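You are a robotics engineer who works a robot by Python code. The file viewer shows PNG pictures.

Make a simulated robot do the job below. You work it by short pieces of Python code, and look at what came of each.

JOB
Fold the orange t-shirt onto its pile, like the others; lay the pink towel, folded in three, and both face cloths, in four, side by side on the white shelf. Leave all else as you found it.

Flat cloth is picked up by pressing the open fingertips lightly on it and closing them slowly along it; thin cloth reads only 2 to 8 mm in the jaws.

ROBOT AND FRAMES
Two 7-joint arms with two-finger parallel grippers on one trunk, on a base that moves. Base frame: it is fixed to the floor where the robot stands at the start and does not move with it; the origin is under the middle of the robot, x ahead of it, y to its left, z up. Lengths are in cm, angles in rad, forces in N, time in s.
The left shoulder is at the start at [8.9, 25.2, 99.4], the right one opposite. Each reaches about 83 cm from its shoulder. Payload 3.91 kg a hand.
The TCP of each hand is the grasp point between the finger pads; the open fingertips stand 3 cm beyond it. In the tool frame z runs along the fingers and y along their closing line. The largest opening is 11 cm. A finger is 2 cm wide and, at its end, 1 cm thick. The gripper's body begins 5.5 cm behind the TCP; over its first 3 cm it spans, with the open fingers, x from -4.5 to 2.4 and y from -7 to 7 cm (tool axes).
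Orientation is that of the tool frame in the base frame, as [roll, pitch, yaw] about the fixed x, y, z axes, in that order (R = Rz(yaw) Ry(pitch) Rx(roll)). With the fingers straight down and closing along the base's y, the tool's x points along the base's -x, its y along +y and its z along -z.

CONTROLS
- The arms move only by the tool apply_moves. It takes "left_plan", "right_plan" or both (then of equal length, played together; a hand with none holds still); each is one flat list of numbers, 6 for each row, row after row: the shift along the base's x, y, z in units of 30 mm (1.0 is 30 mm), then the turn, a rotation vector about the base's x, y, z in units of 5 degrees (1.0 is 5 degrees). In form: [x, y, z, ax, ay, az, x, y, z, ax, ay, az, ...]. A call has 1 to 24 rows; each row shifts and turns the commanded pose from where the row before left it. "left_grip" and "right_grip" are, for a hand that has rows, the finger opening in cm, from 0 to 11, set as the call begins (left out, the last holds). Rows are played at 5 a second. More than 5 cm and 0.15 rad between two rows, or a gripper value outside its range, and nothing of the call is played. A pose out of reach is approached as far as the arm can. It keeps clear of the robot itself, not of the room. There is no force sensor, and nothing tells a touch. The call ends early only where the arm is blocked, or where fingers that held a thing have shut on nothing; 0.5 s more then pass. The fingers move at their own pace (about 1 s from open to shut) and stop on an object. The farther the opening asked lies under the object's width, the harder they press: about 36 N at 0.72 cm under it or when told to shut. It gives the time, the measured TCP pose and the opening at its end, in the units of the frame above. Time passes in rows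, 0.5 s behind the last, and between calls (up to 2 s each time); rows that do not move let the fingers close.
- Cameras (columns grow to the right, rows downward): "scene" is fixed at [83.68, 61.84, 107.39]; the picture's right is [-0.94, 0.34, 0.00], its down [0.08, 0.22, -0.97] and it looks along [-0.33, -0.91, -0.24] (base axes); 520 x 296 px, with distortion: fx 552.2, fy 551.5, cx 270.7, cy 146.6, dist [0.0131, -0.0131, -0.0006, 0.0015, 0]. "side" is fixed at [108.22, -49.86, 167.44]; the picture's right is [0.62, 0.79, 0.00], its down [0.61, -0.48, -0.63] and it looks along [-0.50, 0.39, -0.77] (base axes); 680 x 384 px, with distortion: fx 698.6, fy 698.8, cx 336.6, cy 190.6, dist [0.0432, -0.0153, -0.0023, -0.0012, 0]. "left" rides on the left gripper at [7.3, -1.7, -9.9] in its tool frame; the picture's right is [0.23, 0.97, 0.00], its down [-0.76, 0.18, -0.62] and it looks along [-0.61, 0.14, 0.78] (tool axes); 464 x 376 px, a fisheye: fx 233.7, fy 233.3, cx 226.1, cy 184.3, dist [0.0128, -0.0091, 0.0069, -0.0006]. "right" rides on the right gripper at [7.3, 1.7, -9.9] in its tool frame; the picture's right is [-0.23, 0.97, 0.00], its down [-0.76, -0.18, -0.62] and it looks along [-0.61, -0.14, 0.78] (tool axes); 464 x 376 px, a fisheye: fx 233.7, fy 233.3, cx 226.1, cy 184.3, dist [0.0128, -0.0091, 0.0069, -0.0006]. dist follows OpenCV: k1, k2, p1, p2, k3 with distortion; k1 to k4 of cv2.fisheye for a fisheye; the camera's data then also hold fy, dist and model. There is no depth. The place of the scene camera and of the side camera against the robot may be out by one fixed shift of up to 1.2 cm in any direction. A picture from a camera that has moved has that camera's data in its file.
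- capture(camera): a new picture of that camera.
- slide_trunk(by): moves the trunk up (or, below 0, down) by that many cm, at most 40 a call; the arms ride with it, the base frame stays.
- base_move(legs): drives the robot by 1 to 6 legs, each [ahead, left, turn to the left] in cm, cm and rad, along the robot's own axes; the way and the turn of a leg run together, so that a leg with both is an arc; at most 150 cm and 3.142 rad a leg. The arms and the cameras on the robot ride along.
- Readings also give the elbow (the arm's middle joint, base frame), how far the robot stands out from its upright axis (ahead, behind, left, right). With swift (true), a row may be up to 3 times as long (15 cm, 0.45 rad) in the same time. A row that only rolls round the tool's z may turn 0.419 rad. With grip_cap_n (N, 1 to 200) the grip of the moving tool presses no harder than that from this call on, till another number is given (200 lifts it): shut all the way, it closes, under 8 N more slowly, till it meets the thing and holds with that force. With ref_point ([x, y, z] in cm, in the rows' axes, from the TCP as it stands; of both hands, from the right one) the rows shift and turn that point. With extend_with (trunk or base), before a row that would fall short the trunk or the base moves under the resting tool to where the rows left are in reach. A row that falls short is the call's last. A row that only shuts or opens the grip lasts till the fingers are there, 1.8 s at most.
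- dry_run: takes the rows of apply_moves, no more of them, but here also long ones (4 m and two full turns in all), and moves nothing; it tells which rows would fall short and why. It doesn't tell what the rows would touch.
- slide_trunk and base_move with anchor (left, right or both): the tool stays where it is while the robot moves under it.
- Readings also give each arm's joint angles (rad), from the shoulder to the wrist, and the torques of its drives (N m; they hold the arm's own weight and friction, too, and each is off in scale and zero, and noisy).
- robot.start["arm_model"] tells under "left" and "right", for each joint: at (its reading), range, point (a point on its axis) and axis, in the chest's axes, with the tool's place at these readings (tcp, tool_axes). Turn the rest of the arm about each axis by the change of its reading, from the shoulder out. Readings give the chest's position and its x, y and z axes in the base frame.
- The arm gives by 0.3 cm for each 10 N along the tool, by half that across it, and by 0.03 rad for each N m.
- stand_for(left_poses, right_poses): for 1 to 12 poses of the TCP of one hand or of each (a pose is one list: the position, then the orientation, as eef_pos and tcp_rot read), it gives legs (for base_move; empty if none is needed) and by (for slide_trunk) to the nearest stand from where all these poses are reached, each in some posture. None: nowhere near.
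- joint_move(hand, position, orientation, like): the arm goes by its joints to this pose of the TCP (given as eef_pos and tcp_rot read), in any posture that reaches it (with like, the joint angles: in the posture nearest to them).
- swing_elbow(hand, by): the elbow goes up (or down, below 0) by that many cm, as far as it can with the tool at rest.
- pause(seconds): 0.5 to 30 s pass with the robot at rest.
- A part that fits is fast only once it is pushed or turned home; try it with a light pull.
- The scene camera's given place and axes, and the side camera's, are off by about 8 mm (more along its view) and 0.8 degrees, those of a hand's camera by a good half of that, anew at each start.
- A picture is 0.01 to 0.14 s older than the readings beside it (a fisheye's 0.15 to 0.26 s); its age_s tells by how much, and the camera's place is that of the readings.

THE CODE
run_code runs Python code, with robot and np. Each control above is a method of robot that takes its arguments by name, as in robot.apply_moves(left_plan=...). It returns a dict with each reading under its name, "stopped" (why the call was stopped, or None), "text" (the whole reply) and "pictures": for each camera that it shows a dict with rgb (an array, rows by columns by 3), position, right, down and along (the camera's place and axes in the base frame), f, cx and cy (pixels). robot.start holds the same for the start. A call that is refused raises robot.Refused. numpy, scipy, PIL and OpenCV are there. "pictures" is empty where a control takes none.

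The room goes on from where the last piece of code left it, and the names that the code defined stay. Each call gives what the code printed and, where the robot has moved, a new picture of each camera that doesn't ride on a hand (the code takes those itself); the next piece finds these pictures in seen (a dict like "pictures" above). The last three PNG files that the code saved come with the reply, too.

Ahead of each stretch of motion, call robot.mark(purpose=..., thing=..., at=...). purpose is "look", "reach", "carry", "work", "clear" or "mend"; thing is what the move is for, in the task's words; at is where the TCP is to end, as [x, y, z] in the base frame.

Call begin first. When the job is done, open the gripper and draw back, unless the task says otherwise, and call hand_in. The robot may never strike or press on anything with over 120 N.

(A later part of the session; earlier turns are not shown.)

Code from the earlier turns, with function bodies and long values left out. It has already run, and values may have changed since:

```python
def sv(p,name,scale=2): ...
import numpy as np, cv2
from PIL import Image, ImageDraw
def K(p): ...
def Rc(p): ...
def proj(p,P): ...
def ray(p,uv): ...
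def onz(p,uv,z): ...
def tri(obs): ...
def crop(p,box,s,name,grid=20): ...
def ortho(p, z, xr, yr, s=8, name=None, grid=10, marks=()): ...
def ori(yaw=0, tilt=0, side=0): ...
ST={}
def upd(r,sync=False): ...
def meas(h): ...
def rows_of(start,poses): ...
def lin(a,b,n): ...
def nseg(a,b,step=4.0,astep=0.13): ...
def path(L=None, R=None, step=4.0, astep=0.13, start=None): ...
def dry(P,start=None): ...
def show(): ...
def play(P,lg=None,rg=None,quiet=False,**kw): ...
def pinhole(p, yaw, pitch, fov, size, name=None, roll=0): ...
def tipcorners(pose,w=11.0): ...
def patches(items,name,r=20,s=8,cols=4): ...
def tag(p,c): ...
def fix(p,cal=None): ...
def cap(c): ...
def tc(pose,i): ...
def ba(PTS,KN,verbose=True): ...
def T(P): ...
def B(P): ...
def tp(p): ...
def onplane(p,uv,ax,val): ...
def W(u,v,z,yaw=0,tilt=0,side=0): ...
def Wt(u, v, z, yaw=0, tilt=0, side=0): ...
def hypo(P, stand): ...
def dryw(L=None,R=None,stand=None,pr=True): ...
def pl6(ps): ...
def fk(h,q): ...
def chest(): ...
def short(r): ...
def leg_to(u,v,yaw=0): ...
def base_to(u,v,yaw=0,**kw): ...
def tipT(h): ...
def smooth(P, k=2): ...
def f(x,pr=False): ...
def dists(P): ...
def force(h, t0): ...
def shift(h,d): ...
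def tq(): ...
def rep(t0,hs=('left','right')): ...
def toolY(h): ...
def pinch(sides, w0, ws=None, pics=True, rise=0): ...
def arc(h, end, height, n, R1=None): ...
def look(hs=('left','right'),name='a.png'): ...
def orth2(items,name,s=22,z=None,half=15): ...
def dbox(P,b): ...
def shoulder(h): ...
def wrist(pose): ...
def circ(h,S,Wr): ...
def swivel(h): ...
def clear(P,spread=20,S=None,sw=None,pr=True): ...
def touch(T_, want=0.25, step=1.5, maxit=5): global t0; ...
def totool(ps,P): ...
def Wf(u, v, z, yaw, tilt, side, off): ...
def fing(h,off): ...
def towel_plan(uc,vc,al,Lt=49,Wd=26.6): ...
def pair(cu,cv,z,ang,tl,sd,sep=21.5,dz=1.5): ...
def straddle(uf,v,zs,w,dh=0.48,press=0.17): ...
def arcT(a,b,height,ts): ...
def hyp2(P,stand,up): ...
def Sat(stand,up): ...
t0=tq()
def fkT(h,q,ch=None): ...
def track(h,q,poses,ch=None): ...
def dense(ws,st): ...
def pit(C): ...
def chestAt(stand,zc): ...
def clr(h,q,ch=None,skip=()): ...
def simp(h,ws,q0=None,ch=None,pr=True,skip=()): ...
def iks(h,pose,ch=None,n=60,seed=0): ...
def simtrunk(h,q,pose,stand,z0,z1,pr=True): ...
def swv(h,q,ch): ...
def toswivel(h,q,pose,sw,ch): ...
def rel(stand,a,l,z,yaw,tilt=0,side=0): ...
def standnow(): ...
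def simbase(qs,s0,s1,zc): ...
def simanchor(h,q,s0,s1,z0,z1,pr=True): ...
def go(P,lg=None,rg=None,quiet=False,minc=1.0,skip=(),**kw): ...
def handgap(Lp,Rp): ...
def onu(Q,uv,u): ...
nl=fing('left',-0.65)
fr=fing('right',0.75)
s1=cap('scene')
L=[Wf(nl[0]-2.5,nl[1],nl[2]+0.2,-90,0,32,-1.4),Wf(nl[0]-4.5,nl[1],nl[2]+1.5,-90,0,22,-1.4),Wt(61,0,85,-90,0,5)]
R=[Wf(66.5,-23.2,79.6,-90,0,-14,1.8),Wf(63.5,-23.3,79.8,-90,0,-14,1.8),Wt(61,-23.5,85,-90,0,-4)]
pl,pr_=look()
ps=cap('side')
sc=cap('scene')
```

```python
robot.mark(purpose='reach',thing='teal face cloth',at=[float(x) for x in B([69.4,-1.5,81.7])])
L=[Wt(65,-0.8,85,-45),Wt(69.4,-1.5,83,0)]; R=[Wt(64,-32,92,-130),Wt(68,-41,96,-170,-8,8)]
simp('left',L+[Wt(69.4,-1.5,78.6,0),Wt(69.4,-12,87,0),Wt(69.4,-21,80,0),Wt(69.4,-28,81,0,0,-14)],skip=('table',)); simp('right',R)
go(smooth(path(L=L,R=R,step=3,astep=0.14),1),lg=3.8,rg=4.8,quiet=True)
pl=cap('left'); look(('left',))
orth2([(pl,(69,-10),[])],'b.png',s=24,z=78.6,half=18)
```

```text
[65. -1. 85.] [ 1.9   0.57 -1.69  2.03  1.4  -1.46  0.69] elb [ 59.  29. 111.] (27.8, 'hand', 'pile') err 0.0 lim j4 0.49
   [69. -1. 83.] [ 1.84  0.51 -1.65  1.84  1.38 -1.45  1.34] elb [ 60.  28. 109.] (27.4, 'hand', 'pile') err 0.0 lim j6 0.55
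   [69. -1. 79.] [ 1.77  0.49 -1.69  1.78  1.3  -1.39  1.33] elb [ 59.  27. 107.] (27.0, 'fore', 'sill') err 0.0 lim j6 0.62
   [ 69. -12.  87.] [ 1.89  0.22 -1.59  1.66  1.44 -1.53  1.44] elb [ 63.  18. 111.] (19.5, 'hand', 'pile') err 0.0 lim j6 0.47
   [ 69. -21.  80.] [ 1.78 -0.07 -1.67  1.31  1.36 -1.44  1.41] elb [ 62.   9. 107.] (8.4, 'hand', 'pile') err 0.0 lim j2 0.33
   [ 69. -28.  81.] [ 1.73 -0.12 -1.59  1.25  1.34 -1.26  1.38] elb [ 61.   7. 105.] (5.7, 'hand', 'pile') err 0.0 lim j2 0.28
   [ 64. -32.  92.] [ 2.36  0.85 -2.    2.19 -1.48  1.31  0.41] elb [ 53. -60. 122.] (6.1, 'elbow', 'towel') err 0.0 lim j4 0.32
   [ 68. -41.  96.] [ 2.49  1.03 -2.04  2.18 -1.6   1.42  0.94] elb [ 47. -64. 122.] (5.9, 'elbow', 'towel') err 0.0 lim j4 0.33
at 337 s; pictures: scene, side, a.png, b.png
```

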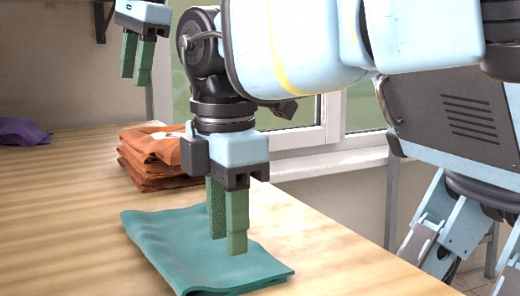

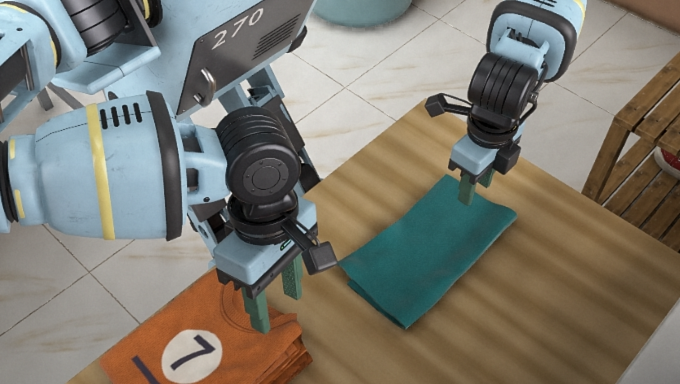

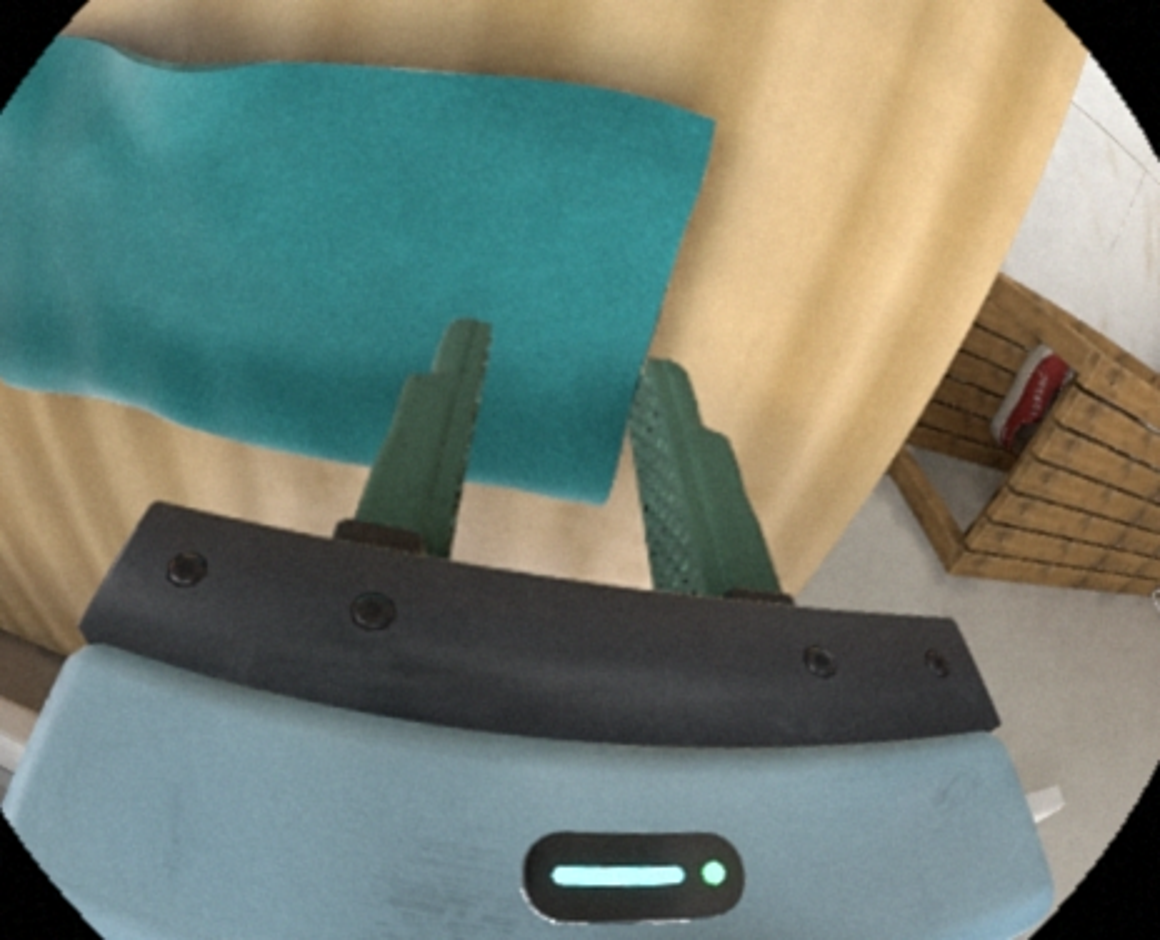

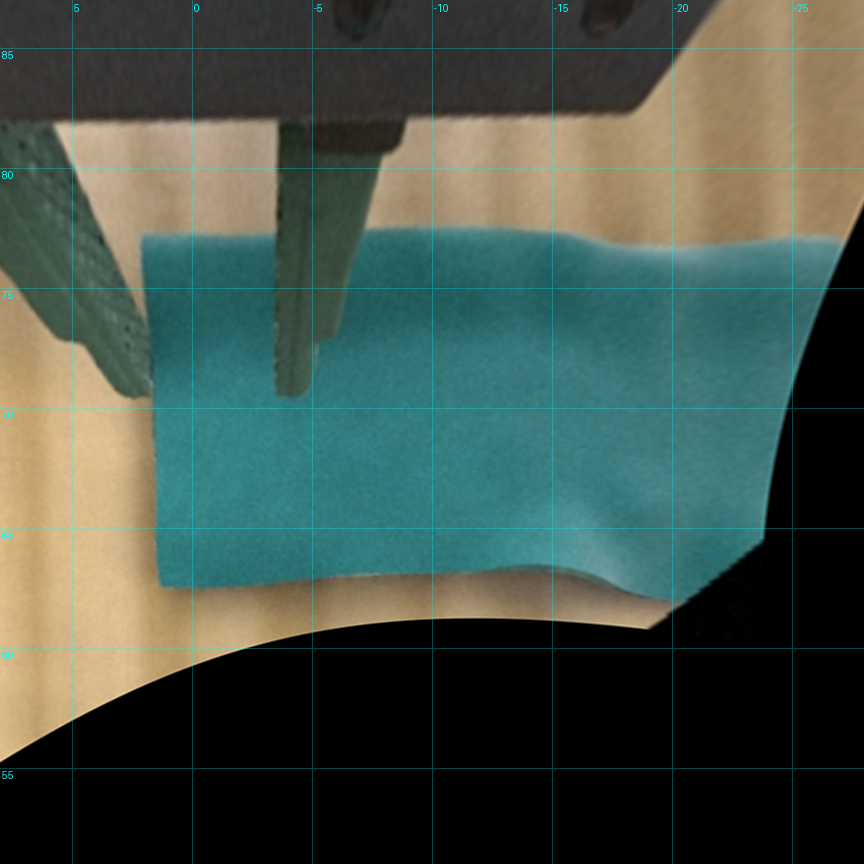

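```python
touch({'left':Wt(69.5,-1.15,78.55,0)},want=0.28)
pinch({'left':-1},3.8,[3.0,2.2,1.5,0])
sc=cap('scene'); crop(sc,(160,200,320,296),7,'c.png',10)
```

```text
left tip [69.42 -1.12 78.91] dz 0.36 F [-0.7  0.5  9.9] w 3.78;
  left tip [69.45 -1.35 78.93] dz 0.38 F [-0.8  3.4 11. ] w 2.85;
STOPPED t: 340.7
left_eef_pos: [69.03, 7.95, 82.1]
left_tcp_rot: [3.14, 0.007, -2.997]
left_gripper_width: 2.27
left_joint angles: [1.775, 0.487, -1.686, 1.787, 1.3, -1.4, 1.344]
left_joint torques: [16.67, 0.19, 8.16, 1.0, -0.02, 0.2, -0.08]
left_elbow: [55.2, 34.9, 107.11]
right_eef_pos: [72.42, -30.79, 99.0]
right_tcp_rot: [3.0, -0.136, 0.318]
right_gripper_width: 4.77
right_joint angles: [2.489, 1.035, -2.033, 2.182, -1.6, 1.428, 0.939]
right_joint torques: [15.14, -4.92, 7.03, -1.16, -0.15, 0.08, 0.02]
right_elbow: [55.91, -56.5, 122.4]
left joints allow a turn about the tool's z of: [4.363, -1.745]
trunk travel left (down, up): [-41.1, 10.3]
robot x, y, heading: [25.23, -7.85, 0.146]
stands out: [52.0, 29.0, 44.0, 60.0]
chest position: [29.18, -7.27, 115.75]
chest axes: [[0.8929, 0.1251, -0.4326], [-0.1387, 0.9903, 0.0001], [0.4285, 0.0599, 0.9016]]
stopped in row 1 (left hand): the held thing left the tool; the commanded pose is now the measured one
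left [69.03  7.95 82.1 ] err [0. 0. 0.] aerr 0.000 w 2.27 q [1.775, 0.487, -1.686, 1.787, 1.3, -1.4, 1.344] elb [55.2, 34.9, 107.11]
right [ 72.42 -30.79  99.  ] err [0. 0. 0.] aerr 0.000 w 4.77 q [2.489, 1.035, -2.033, 2.182, -1.6, 1.428, 0.939] elb [55.91, -56.5, 122.4]
t 340.7 base [25.23, -7.85, 0.146] chest [29.18, -7.27, 115.75] out [52.0, 29.0, 44.0, 60.0] trunk [-41.1, 10.3]
Traceback (most recent call last):
  File "code153", line 2, in <module>
    pinch({'left':-1},3.8,[3.0,2.2,1.5,0])
    ~~~~~^^^^^^^^^^^^^^^^^^^^^^^^^^^^^^^^^
  File "code23", line 9, in pinch
    play(P,lg=float(wn) if 'left' in sides else None,rg=float(wn) if 'right' in sides else None,quiet=True); w=wn
    ~~~~^^^^^^^^^^^^^^^^^^^^^^^^^^^^^^^^^^^^^^^^^^^^^^^^^^^^^^^^^^^^^^^^^^^^^^^^^^^^^^^^^^^^^^^^^^^^^^^^^^^
  File "code4", line 57, in play
    print('STOPPED',r['text']); upd(r,True); show(); raise RuntimeError('stopped')
                                                     ^^^^^^^^^^^^^^^^^^^^^^^^^^^^^
RuntimeError: stopped
at 341 s; pictures: scene, side
```

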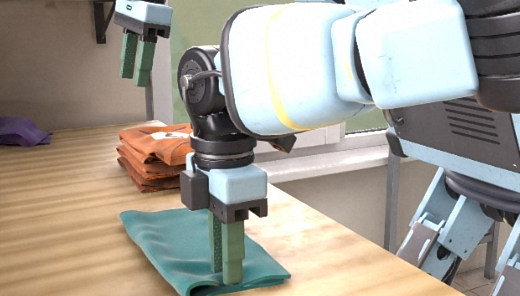

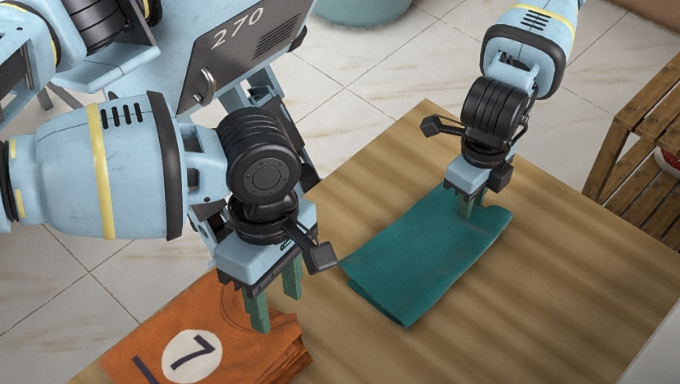

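```python
pl=cap('left'); crop(pl,(100,30,340,220),5,'a.png',20); sc=cap('scene'); crop(sc,(160,200,320,296),7,'c.png',10); print(tipT('left'))
```

```text
[69.48312403 -1.82662431 79.1000773 ]
at 341 s; pictures: a.png, c.png
```

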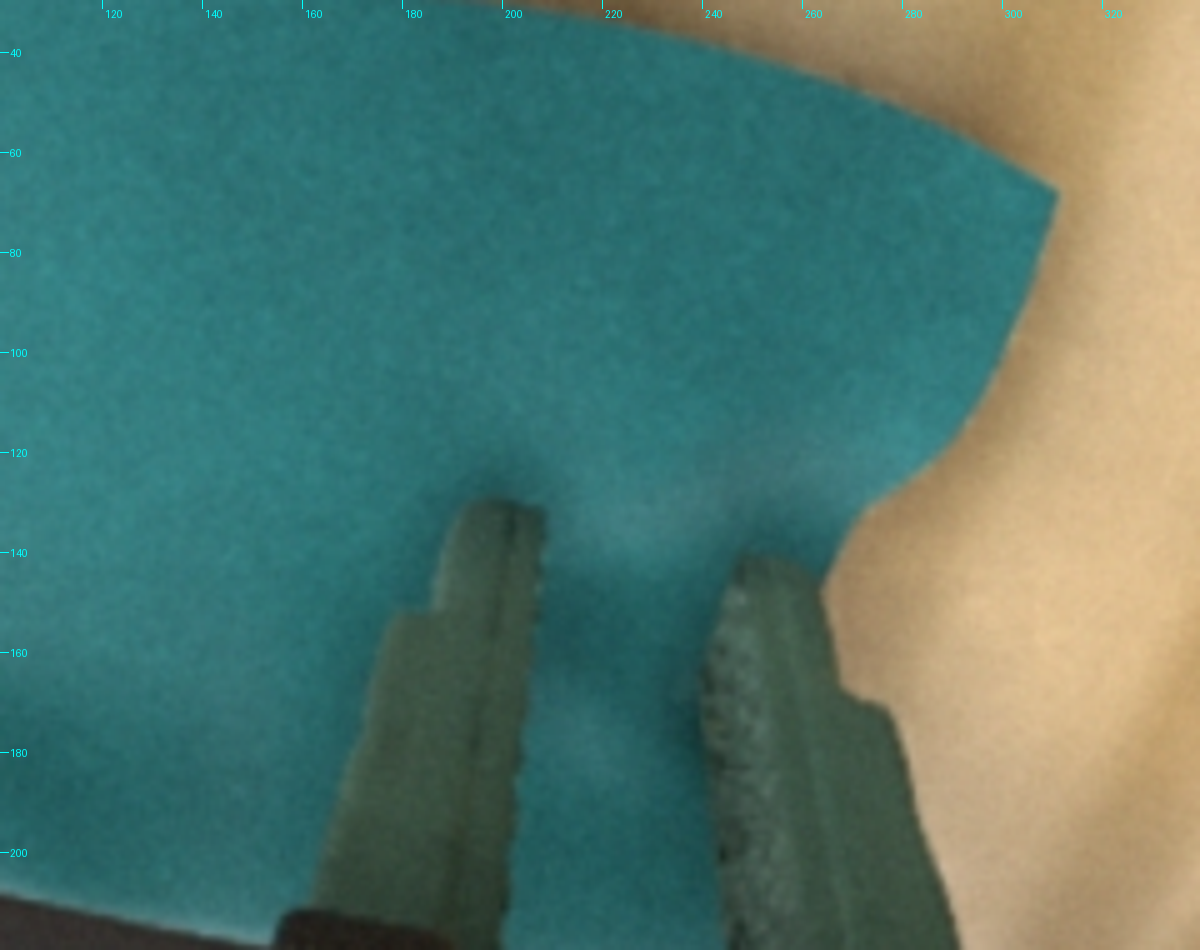

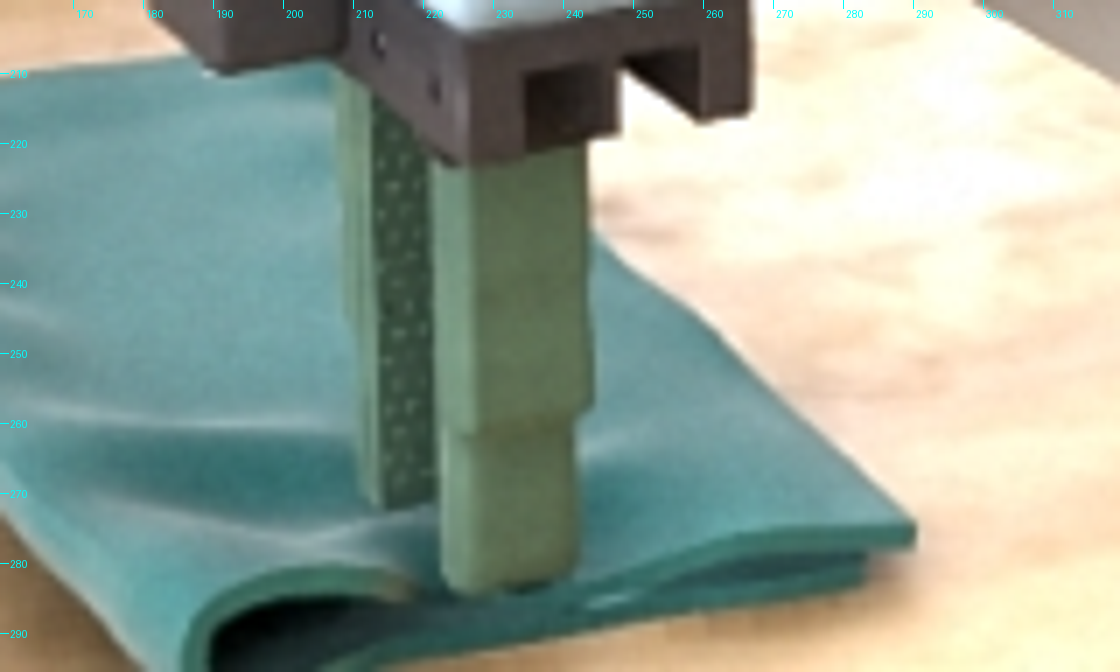

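```python
play({'left':[shift('left',[0,0,-0.35])]},quiet=True); rep(t0,['left'])
try: pinch({'left':-1},2.27,[1.5,0])
except RuntimeError: pass
pl=cap('left'); crop(pl,(100,30,340,220),5,'a.png',20); sc=cap('scene'); crop(sc,(160,200,320,296),7,'c.png',10); print(tipT('left'))
```

```text
left tip [69.49 -1.88 78.98] dz 0.23 F [-0.5  0.9  9. ] w 2.05;
  left tip [69.58 -2.12 78.99] dz 0.24 F [-1.3  4.1 11. ] w 1.54;
  left tip [69.61 -2.61 79.02] dz 0.27 F [-0.2  4.  12.1] w 0.8;
[69.61387594 -2.60677114 79.02009286]
at 343 s; pictures: scene, side, p.png, a.png, c.png
```

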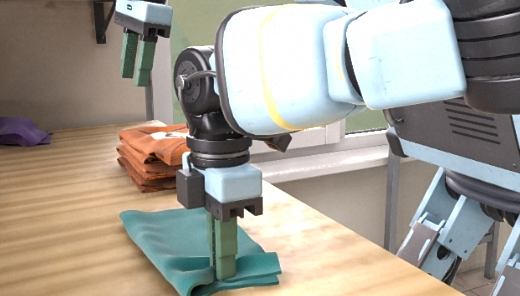

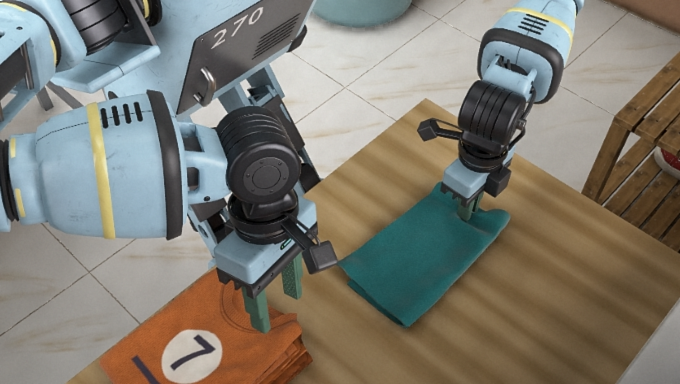

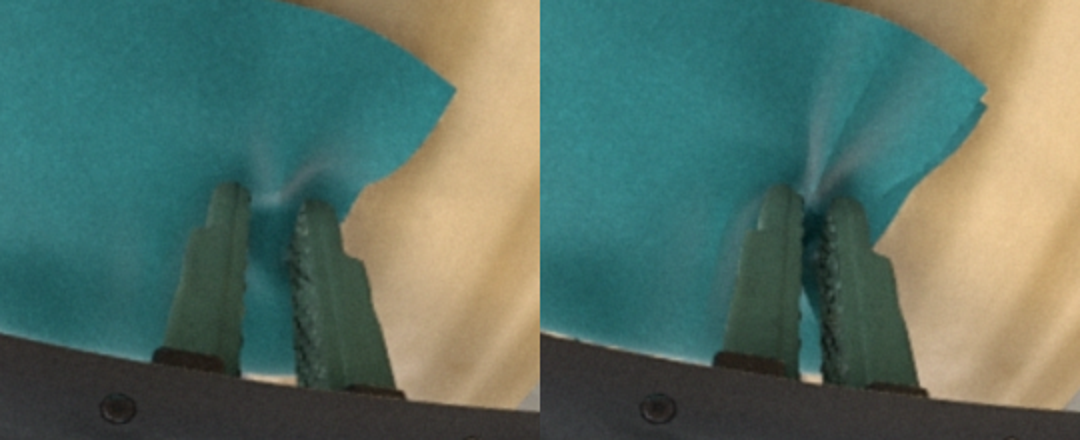

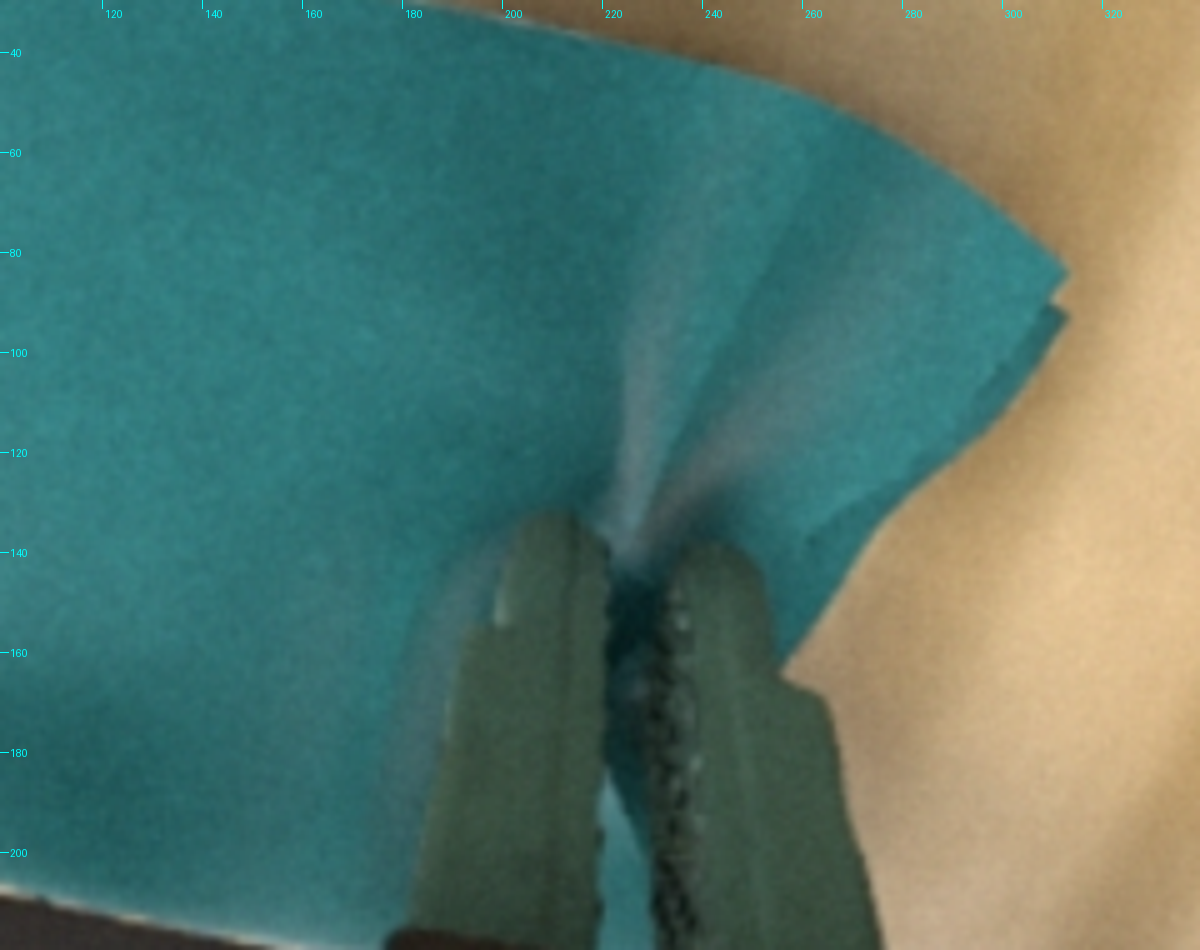

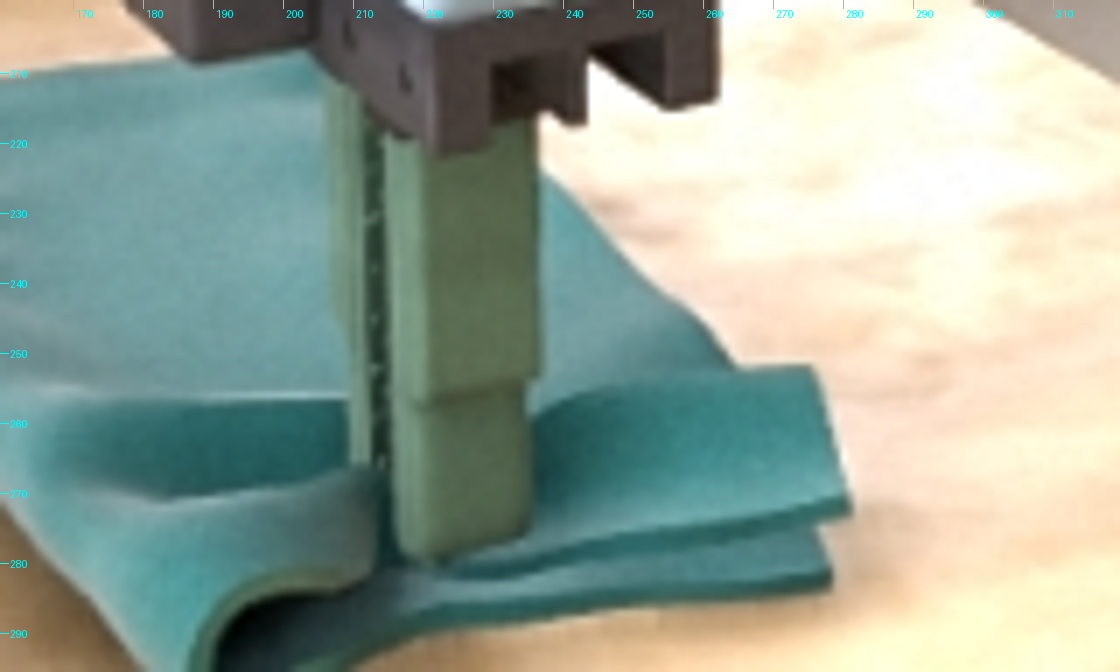

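```python
robot.mark(purpose='work',thing='teal face cloth',at=[float(x) for x in B([69.5,-20.7,83.3])])
go(path(L=[Wt(69.6,-3.0,81,0),Wt(69.6,-4.2,83.3,0)],step=1.3),quiet=True,skip=('table',))
print(ST['left_gripper_width'])
pl=cap('left'); crop(pl,(100,30,340,220),5,'a.png',20); sc=cap('scene'); crop(sc,(150,190,320,296),7,'c.png',10)
```

```text
0.58
at 344 s; pictures: scene, side, a.png, c.png
```

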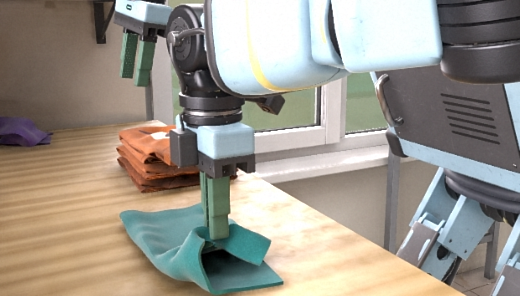

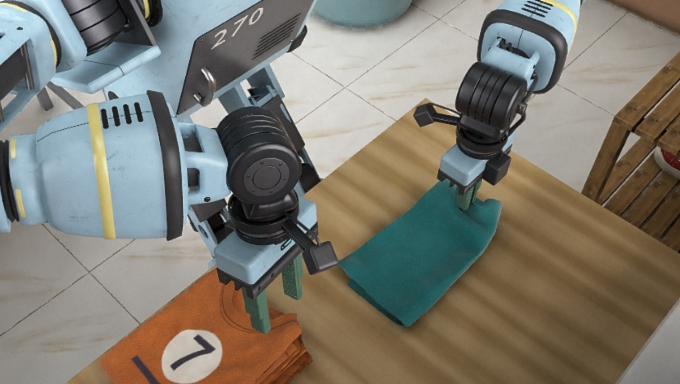

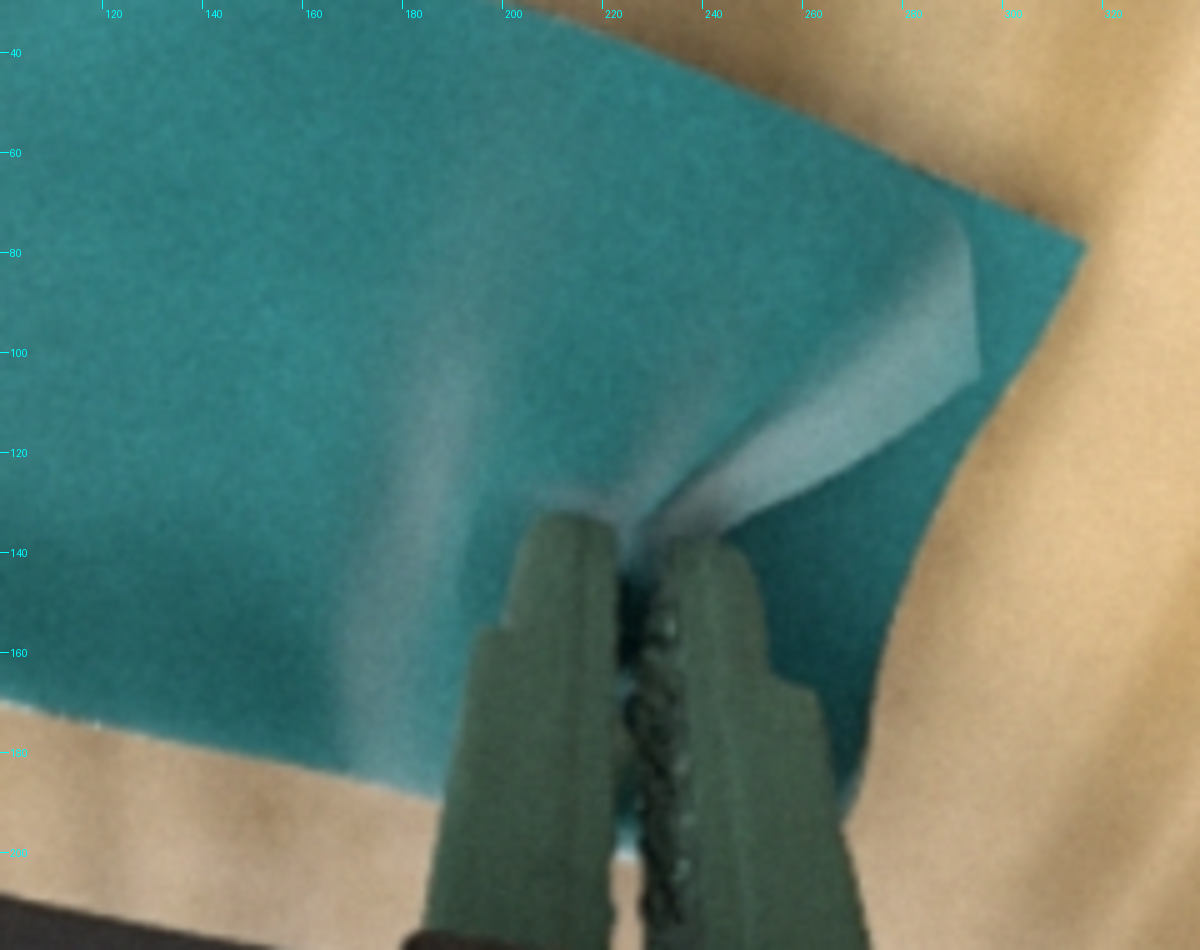

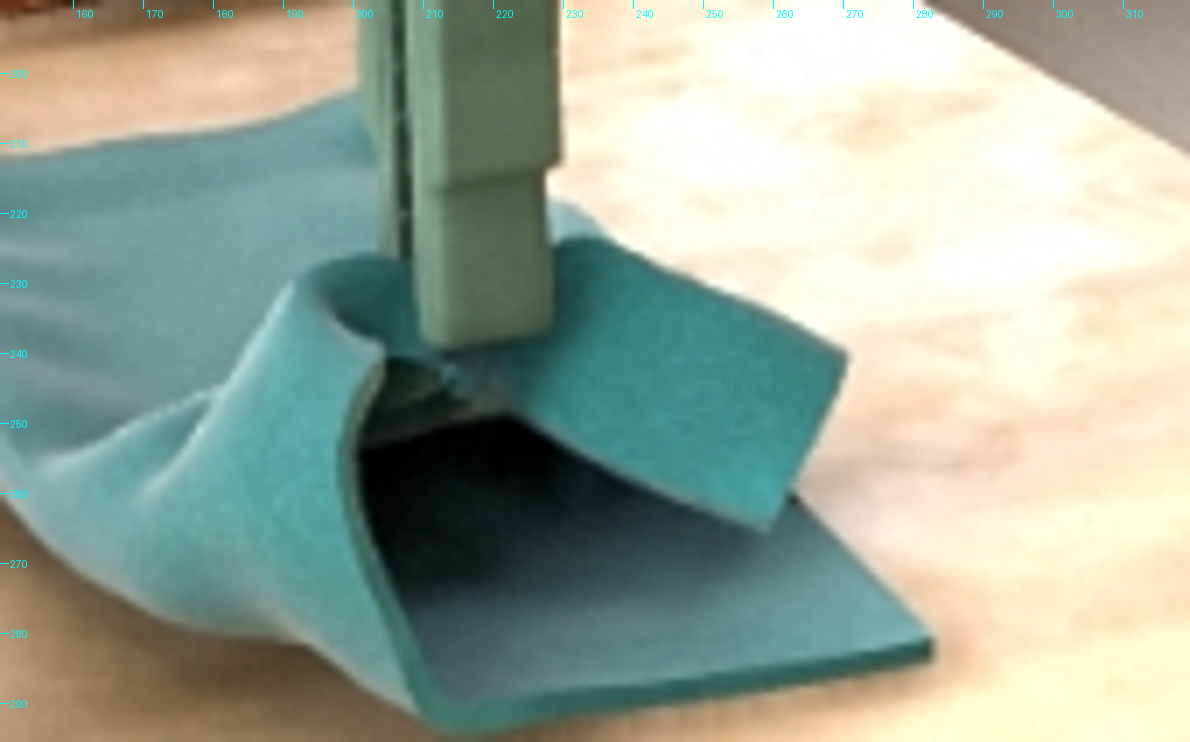

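```python
robot.mark(purpose='mend',thing='teal face cloth',at=[float(x) for x in B([69.5,-0.5,81.6])])
go(path(L=[Wt(69.6,-3.0,81,0),Wt(69.6,-2.6,79.05,0)],step=1.3),quiet=True,skip=('table',))
for wn in(2.2,3.8,5.4):
    go({'left':[Wf(69.6,-3.45,79.0,0,0,0,-(wn/2+0.5))]},lg=wn,quiet=True,skip=('table',))
rep(t0,['left'])
pl=cap('left'); crop(pl,(100,30,360,220),5,'a.png',20); sc=cap('scene'); crop(sc,(150,190,320,296),7,'c.png',10)
orth2([(pl,(69,-5),[])],'b.png',s=30,z=78.7,half=11)
```

```text
left tip [69.63 -0.29 78.99] dz -0.01 F [ 0.7 -1.7  3.7] w 5.44;
at 348 s; pictures: scene, side, a.png, c.png, b.png
```

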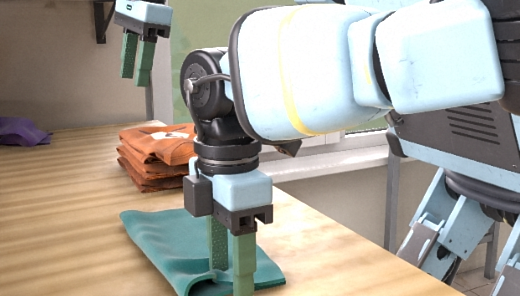

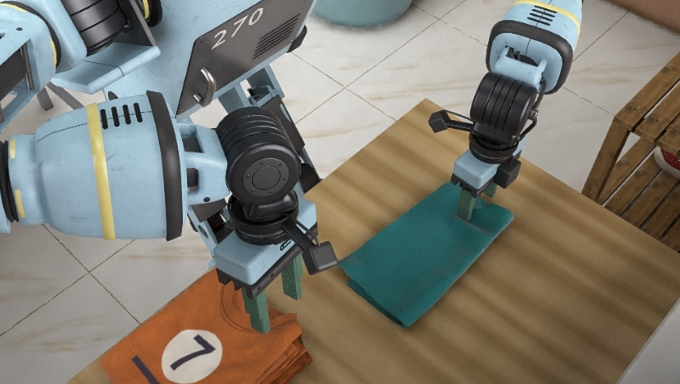

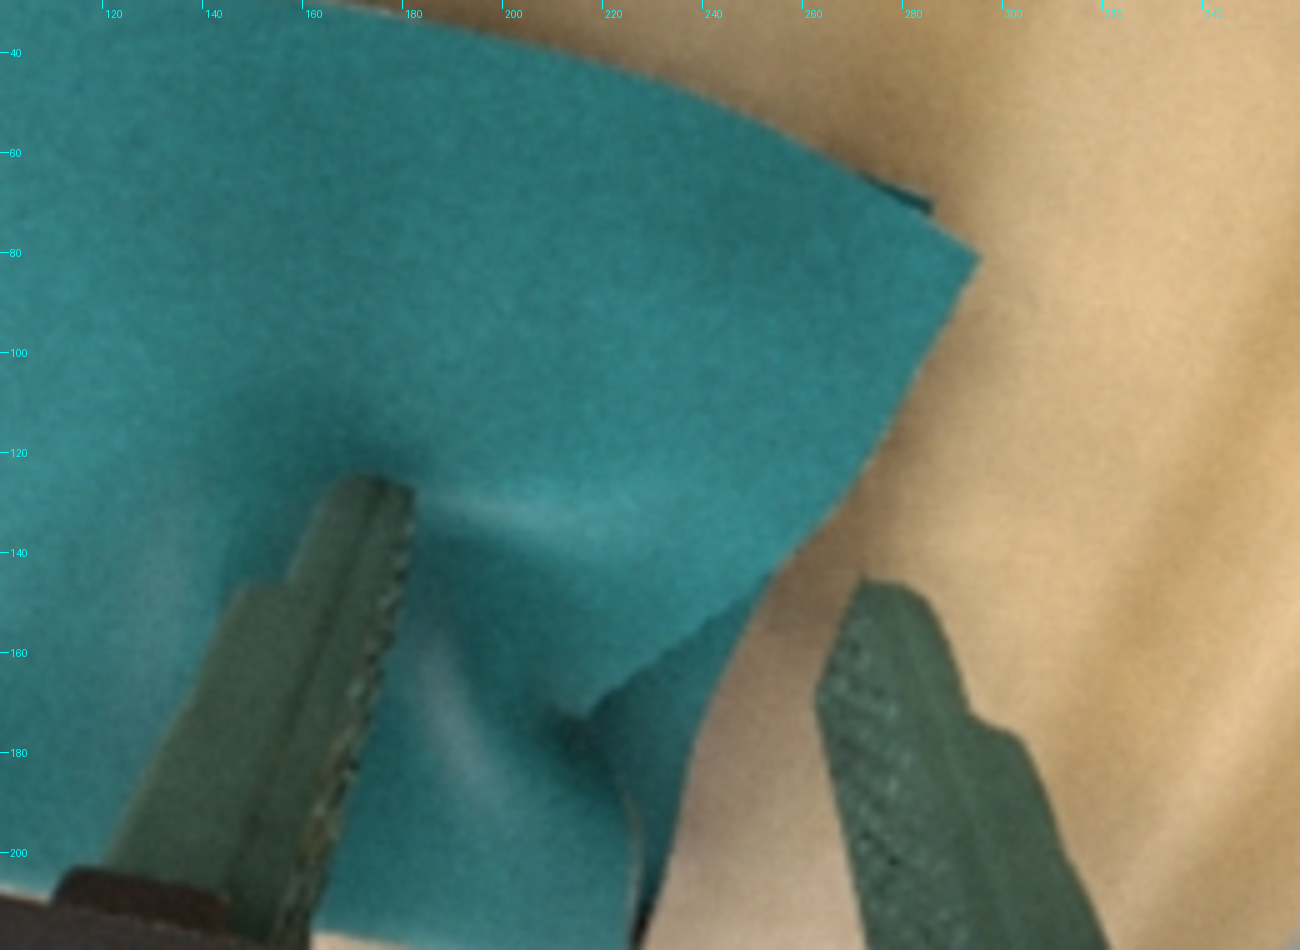

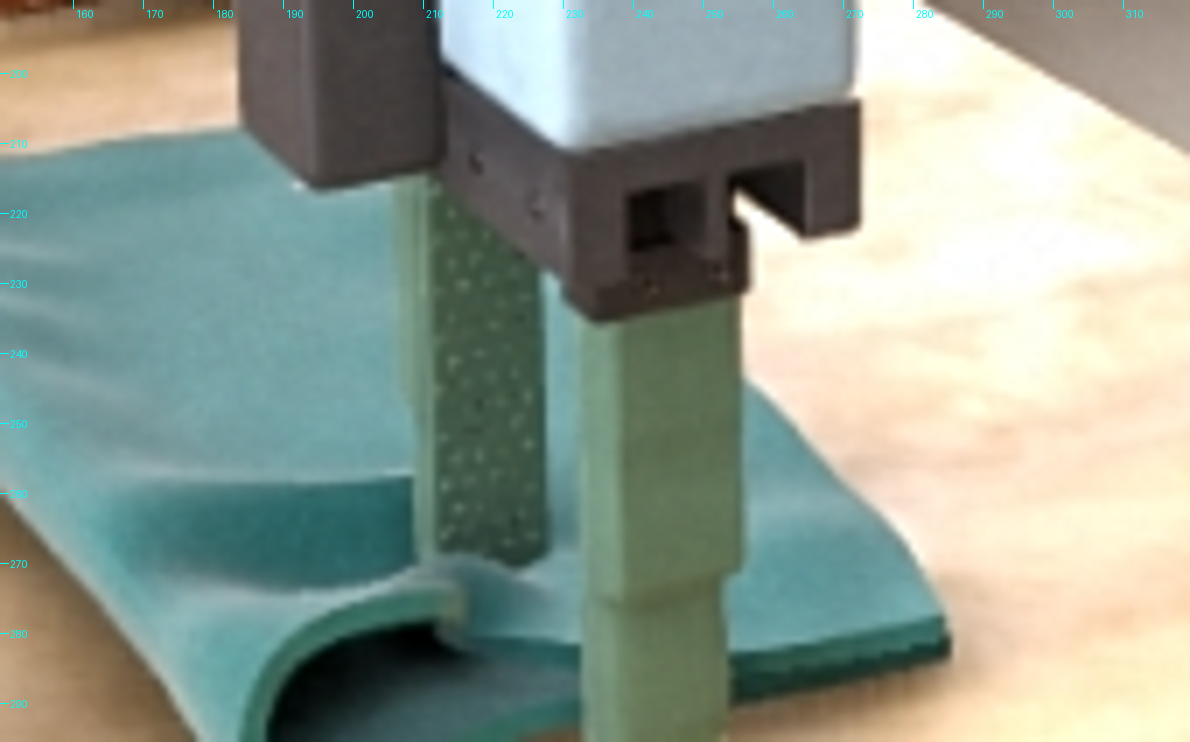

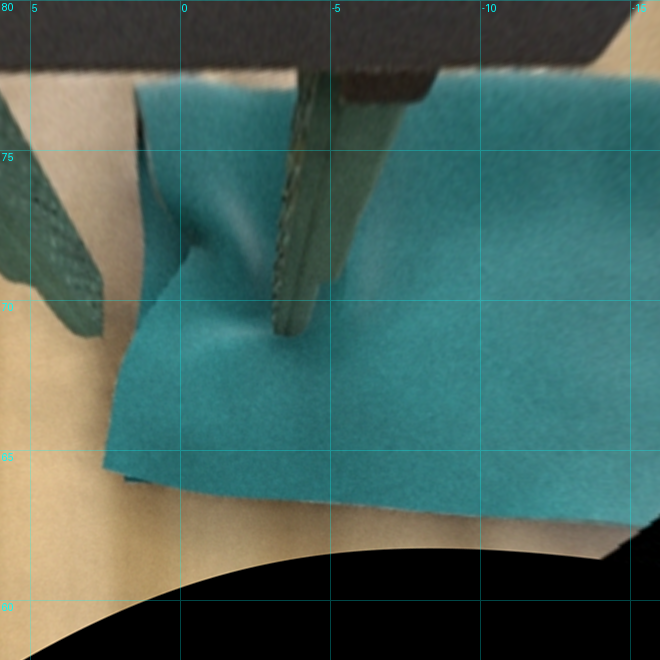

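```python
def scoop(h,inner,yaw,sg,ws,dh,tilt=0,wend=0.8,pics='scene',box=(150,200,320,296)):
    # inner: place of the finger that stays (on the cloth); sg=+1: the outer finger is the tool's +y one
    ims=[]
    for wn in ws:
        we=max(wn,wend); a=np.degrees(np.arcsin(min(0.4,dh/(we+1))))
        P={h:[Wf(*inner,yaw,tilt,-sg*a,-sg*(we/2+0.5))]}
        for k in range(2):
            try: play(P,lg=wn if h=='left' else None,rg=wn if h=='right' else None,quiet=True); break
            except RuntimeError: pass
        rep(t0,[h])
        ims.append(cap(pics)['rgb'][box[1]:box[3],box[0]:box[2]])
    im=Image.fromarray(np.hstack(ims[-4:])); k=1560/im.width; im.resize((1560,int(im.height*k)),Image.BICUBIC).save('p.png')
scoop('left',(69.3,-3.45,78.68),0,1,[5.4,4.2,3.3,2.4,1.6,0],0.6,box=(180,220,300,296))
go(path(L=[shift('left',[0,-0.3,2.0]),Wt(69.4,-4.3,83.3,0,0,-6)],step=1.3),quiet=True,skip=('table',))
print(ST['left_gripper_width'])
pl=cap('left'); crop(pl,(100,30,340,220),5,'a.png',20); sc=cap('scene'); crop(sc,(150,190,320,296),7,'c.png',10)
```

```text
left tip [69.55 -0.27 78.68] dz 0.30 F [ 4.8 -0.8 10.9] w 5.44;
  left tip [69.48 -0.59 78.67] dz 0.29 F [ 1.9  4.5 11. ] w 4.06;
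  left tip [69.45 -1.15 78.69] dz 0.31 F [ 1.2  3.1 10.6] w 3.2;
  left tip [69.47 -1.61 78.71] dz 0.33 F [ 0.2  3.9 10.9] w 2.24;
  left tip [69.48 -1.95 78.71] dz 0.33 F [ 2.4  4.5 11.5] w 1.5;
  left tip [69.46 -2.14 78.75] dz 0.38 F [ 1.3  6.8 11.5] w 0.77;
0.74
at 353 s; pictures: scene, side, p.png, a.png, c.png
```

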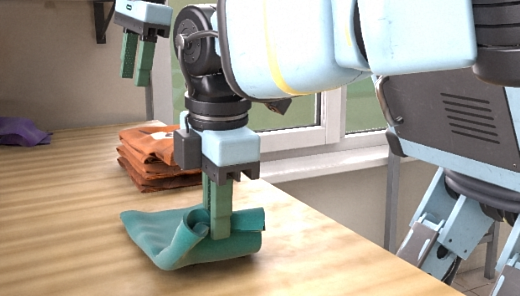

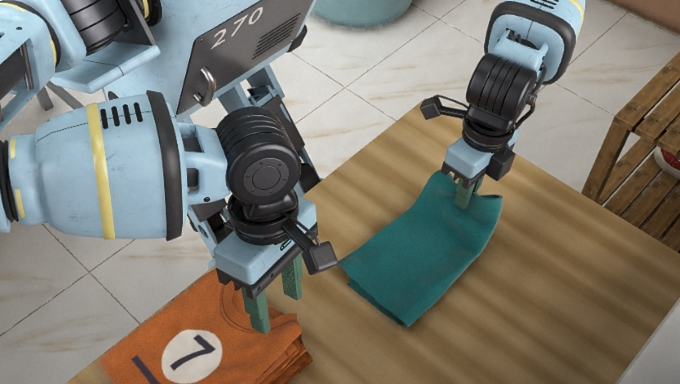

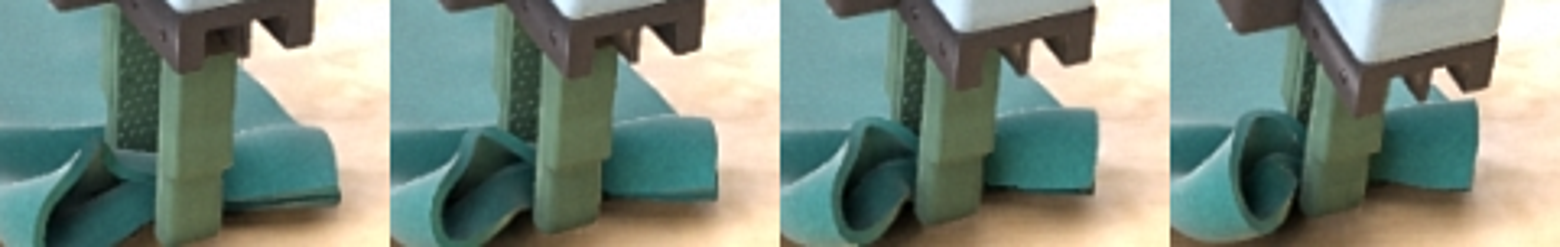

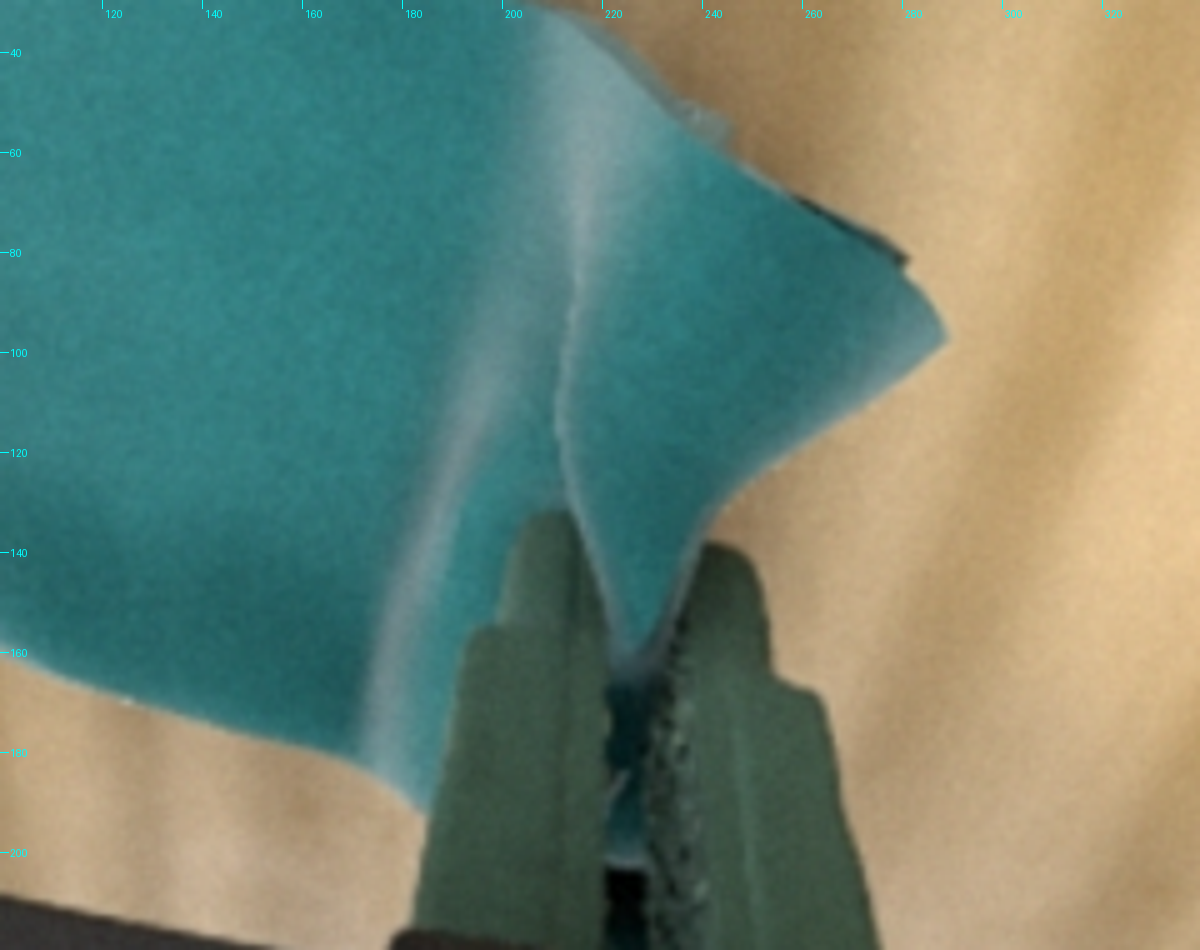

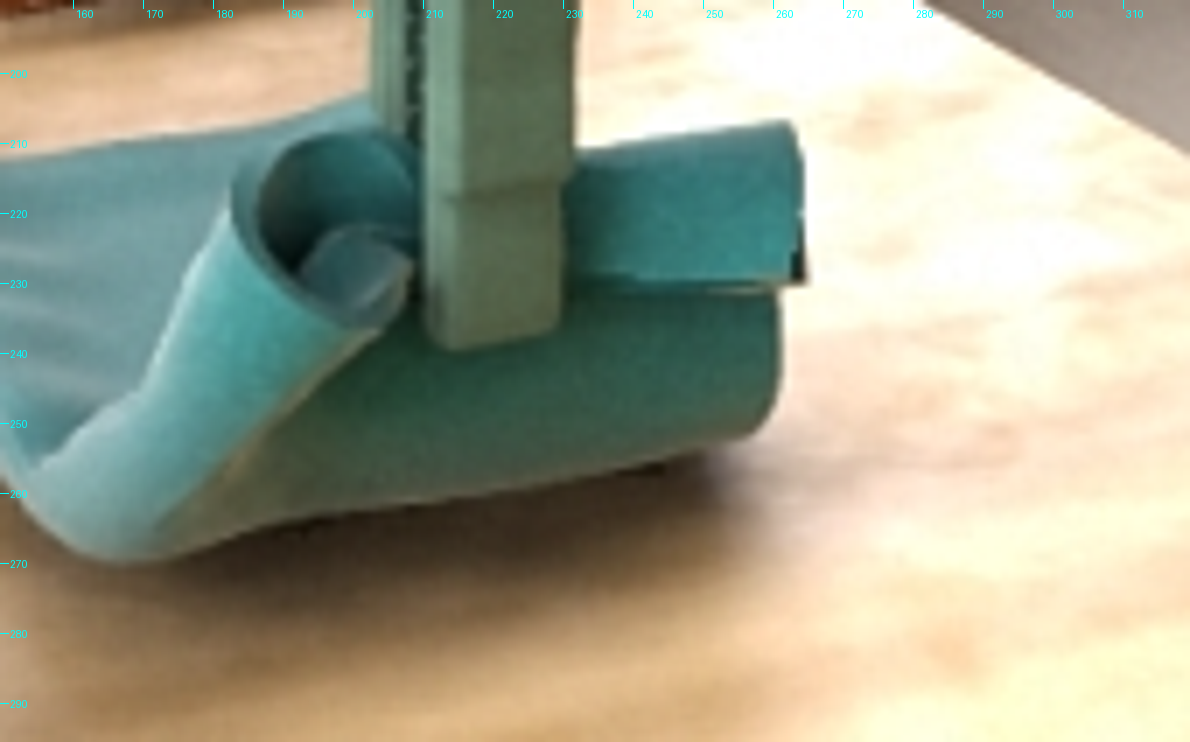

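```python
robot.mark(purpose='work',thing='teal face cloth',at=[float(x) for x in B([69.3,-21,83.3])])
L=[Wt(69.4,-7.5,86,0,0,-3),Wt(69.3,-12,87.3,0,0,0),Wt(69.2,-16.5,85.8,0,0,3),Wt(69.2,-19.5,82.8,0,0,5)]
go(smooth(path(L=L,step=1.7),1),skip=('table',))
pl=cap('left'); ps=cap('side'); look(('left',))
orth2([(pl,(69,-17),[]),(ps,(69,-17),[])],'b.png',s=24,z=78.6,half=14)
```

```text
left [71.35 -9.78 85.62] err [ 0.06  0.06 -0.17] aerr 0.004 w 0.74 q [1.836, -0.075, -1.665, 1.337, 1.398, -1.538, 1.435] elb [60.29, 17.0, 108.69]
right [ 72.45 -30.76  98.99] err [ 0.03  0.03 -0.01] aerr 0.002 w 4.77 q [2.489, 1.033, -2.033, 2.182, -1.602, 1.426, 0.939] elb [55.92, -56.5, 122.51]
t 356.2 base [25.23, -7.84, 0.146] chest [29.17, -7.27, 115.79] out [52.0, 29.0, 31.0, 60.0] trunk [-41.1, 10.3]
at 356 s; pictures: scene, side, a.png, b.png
```

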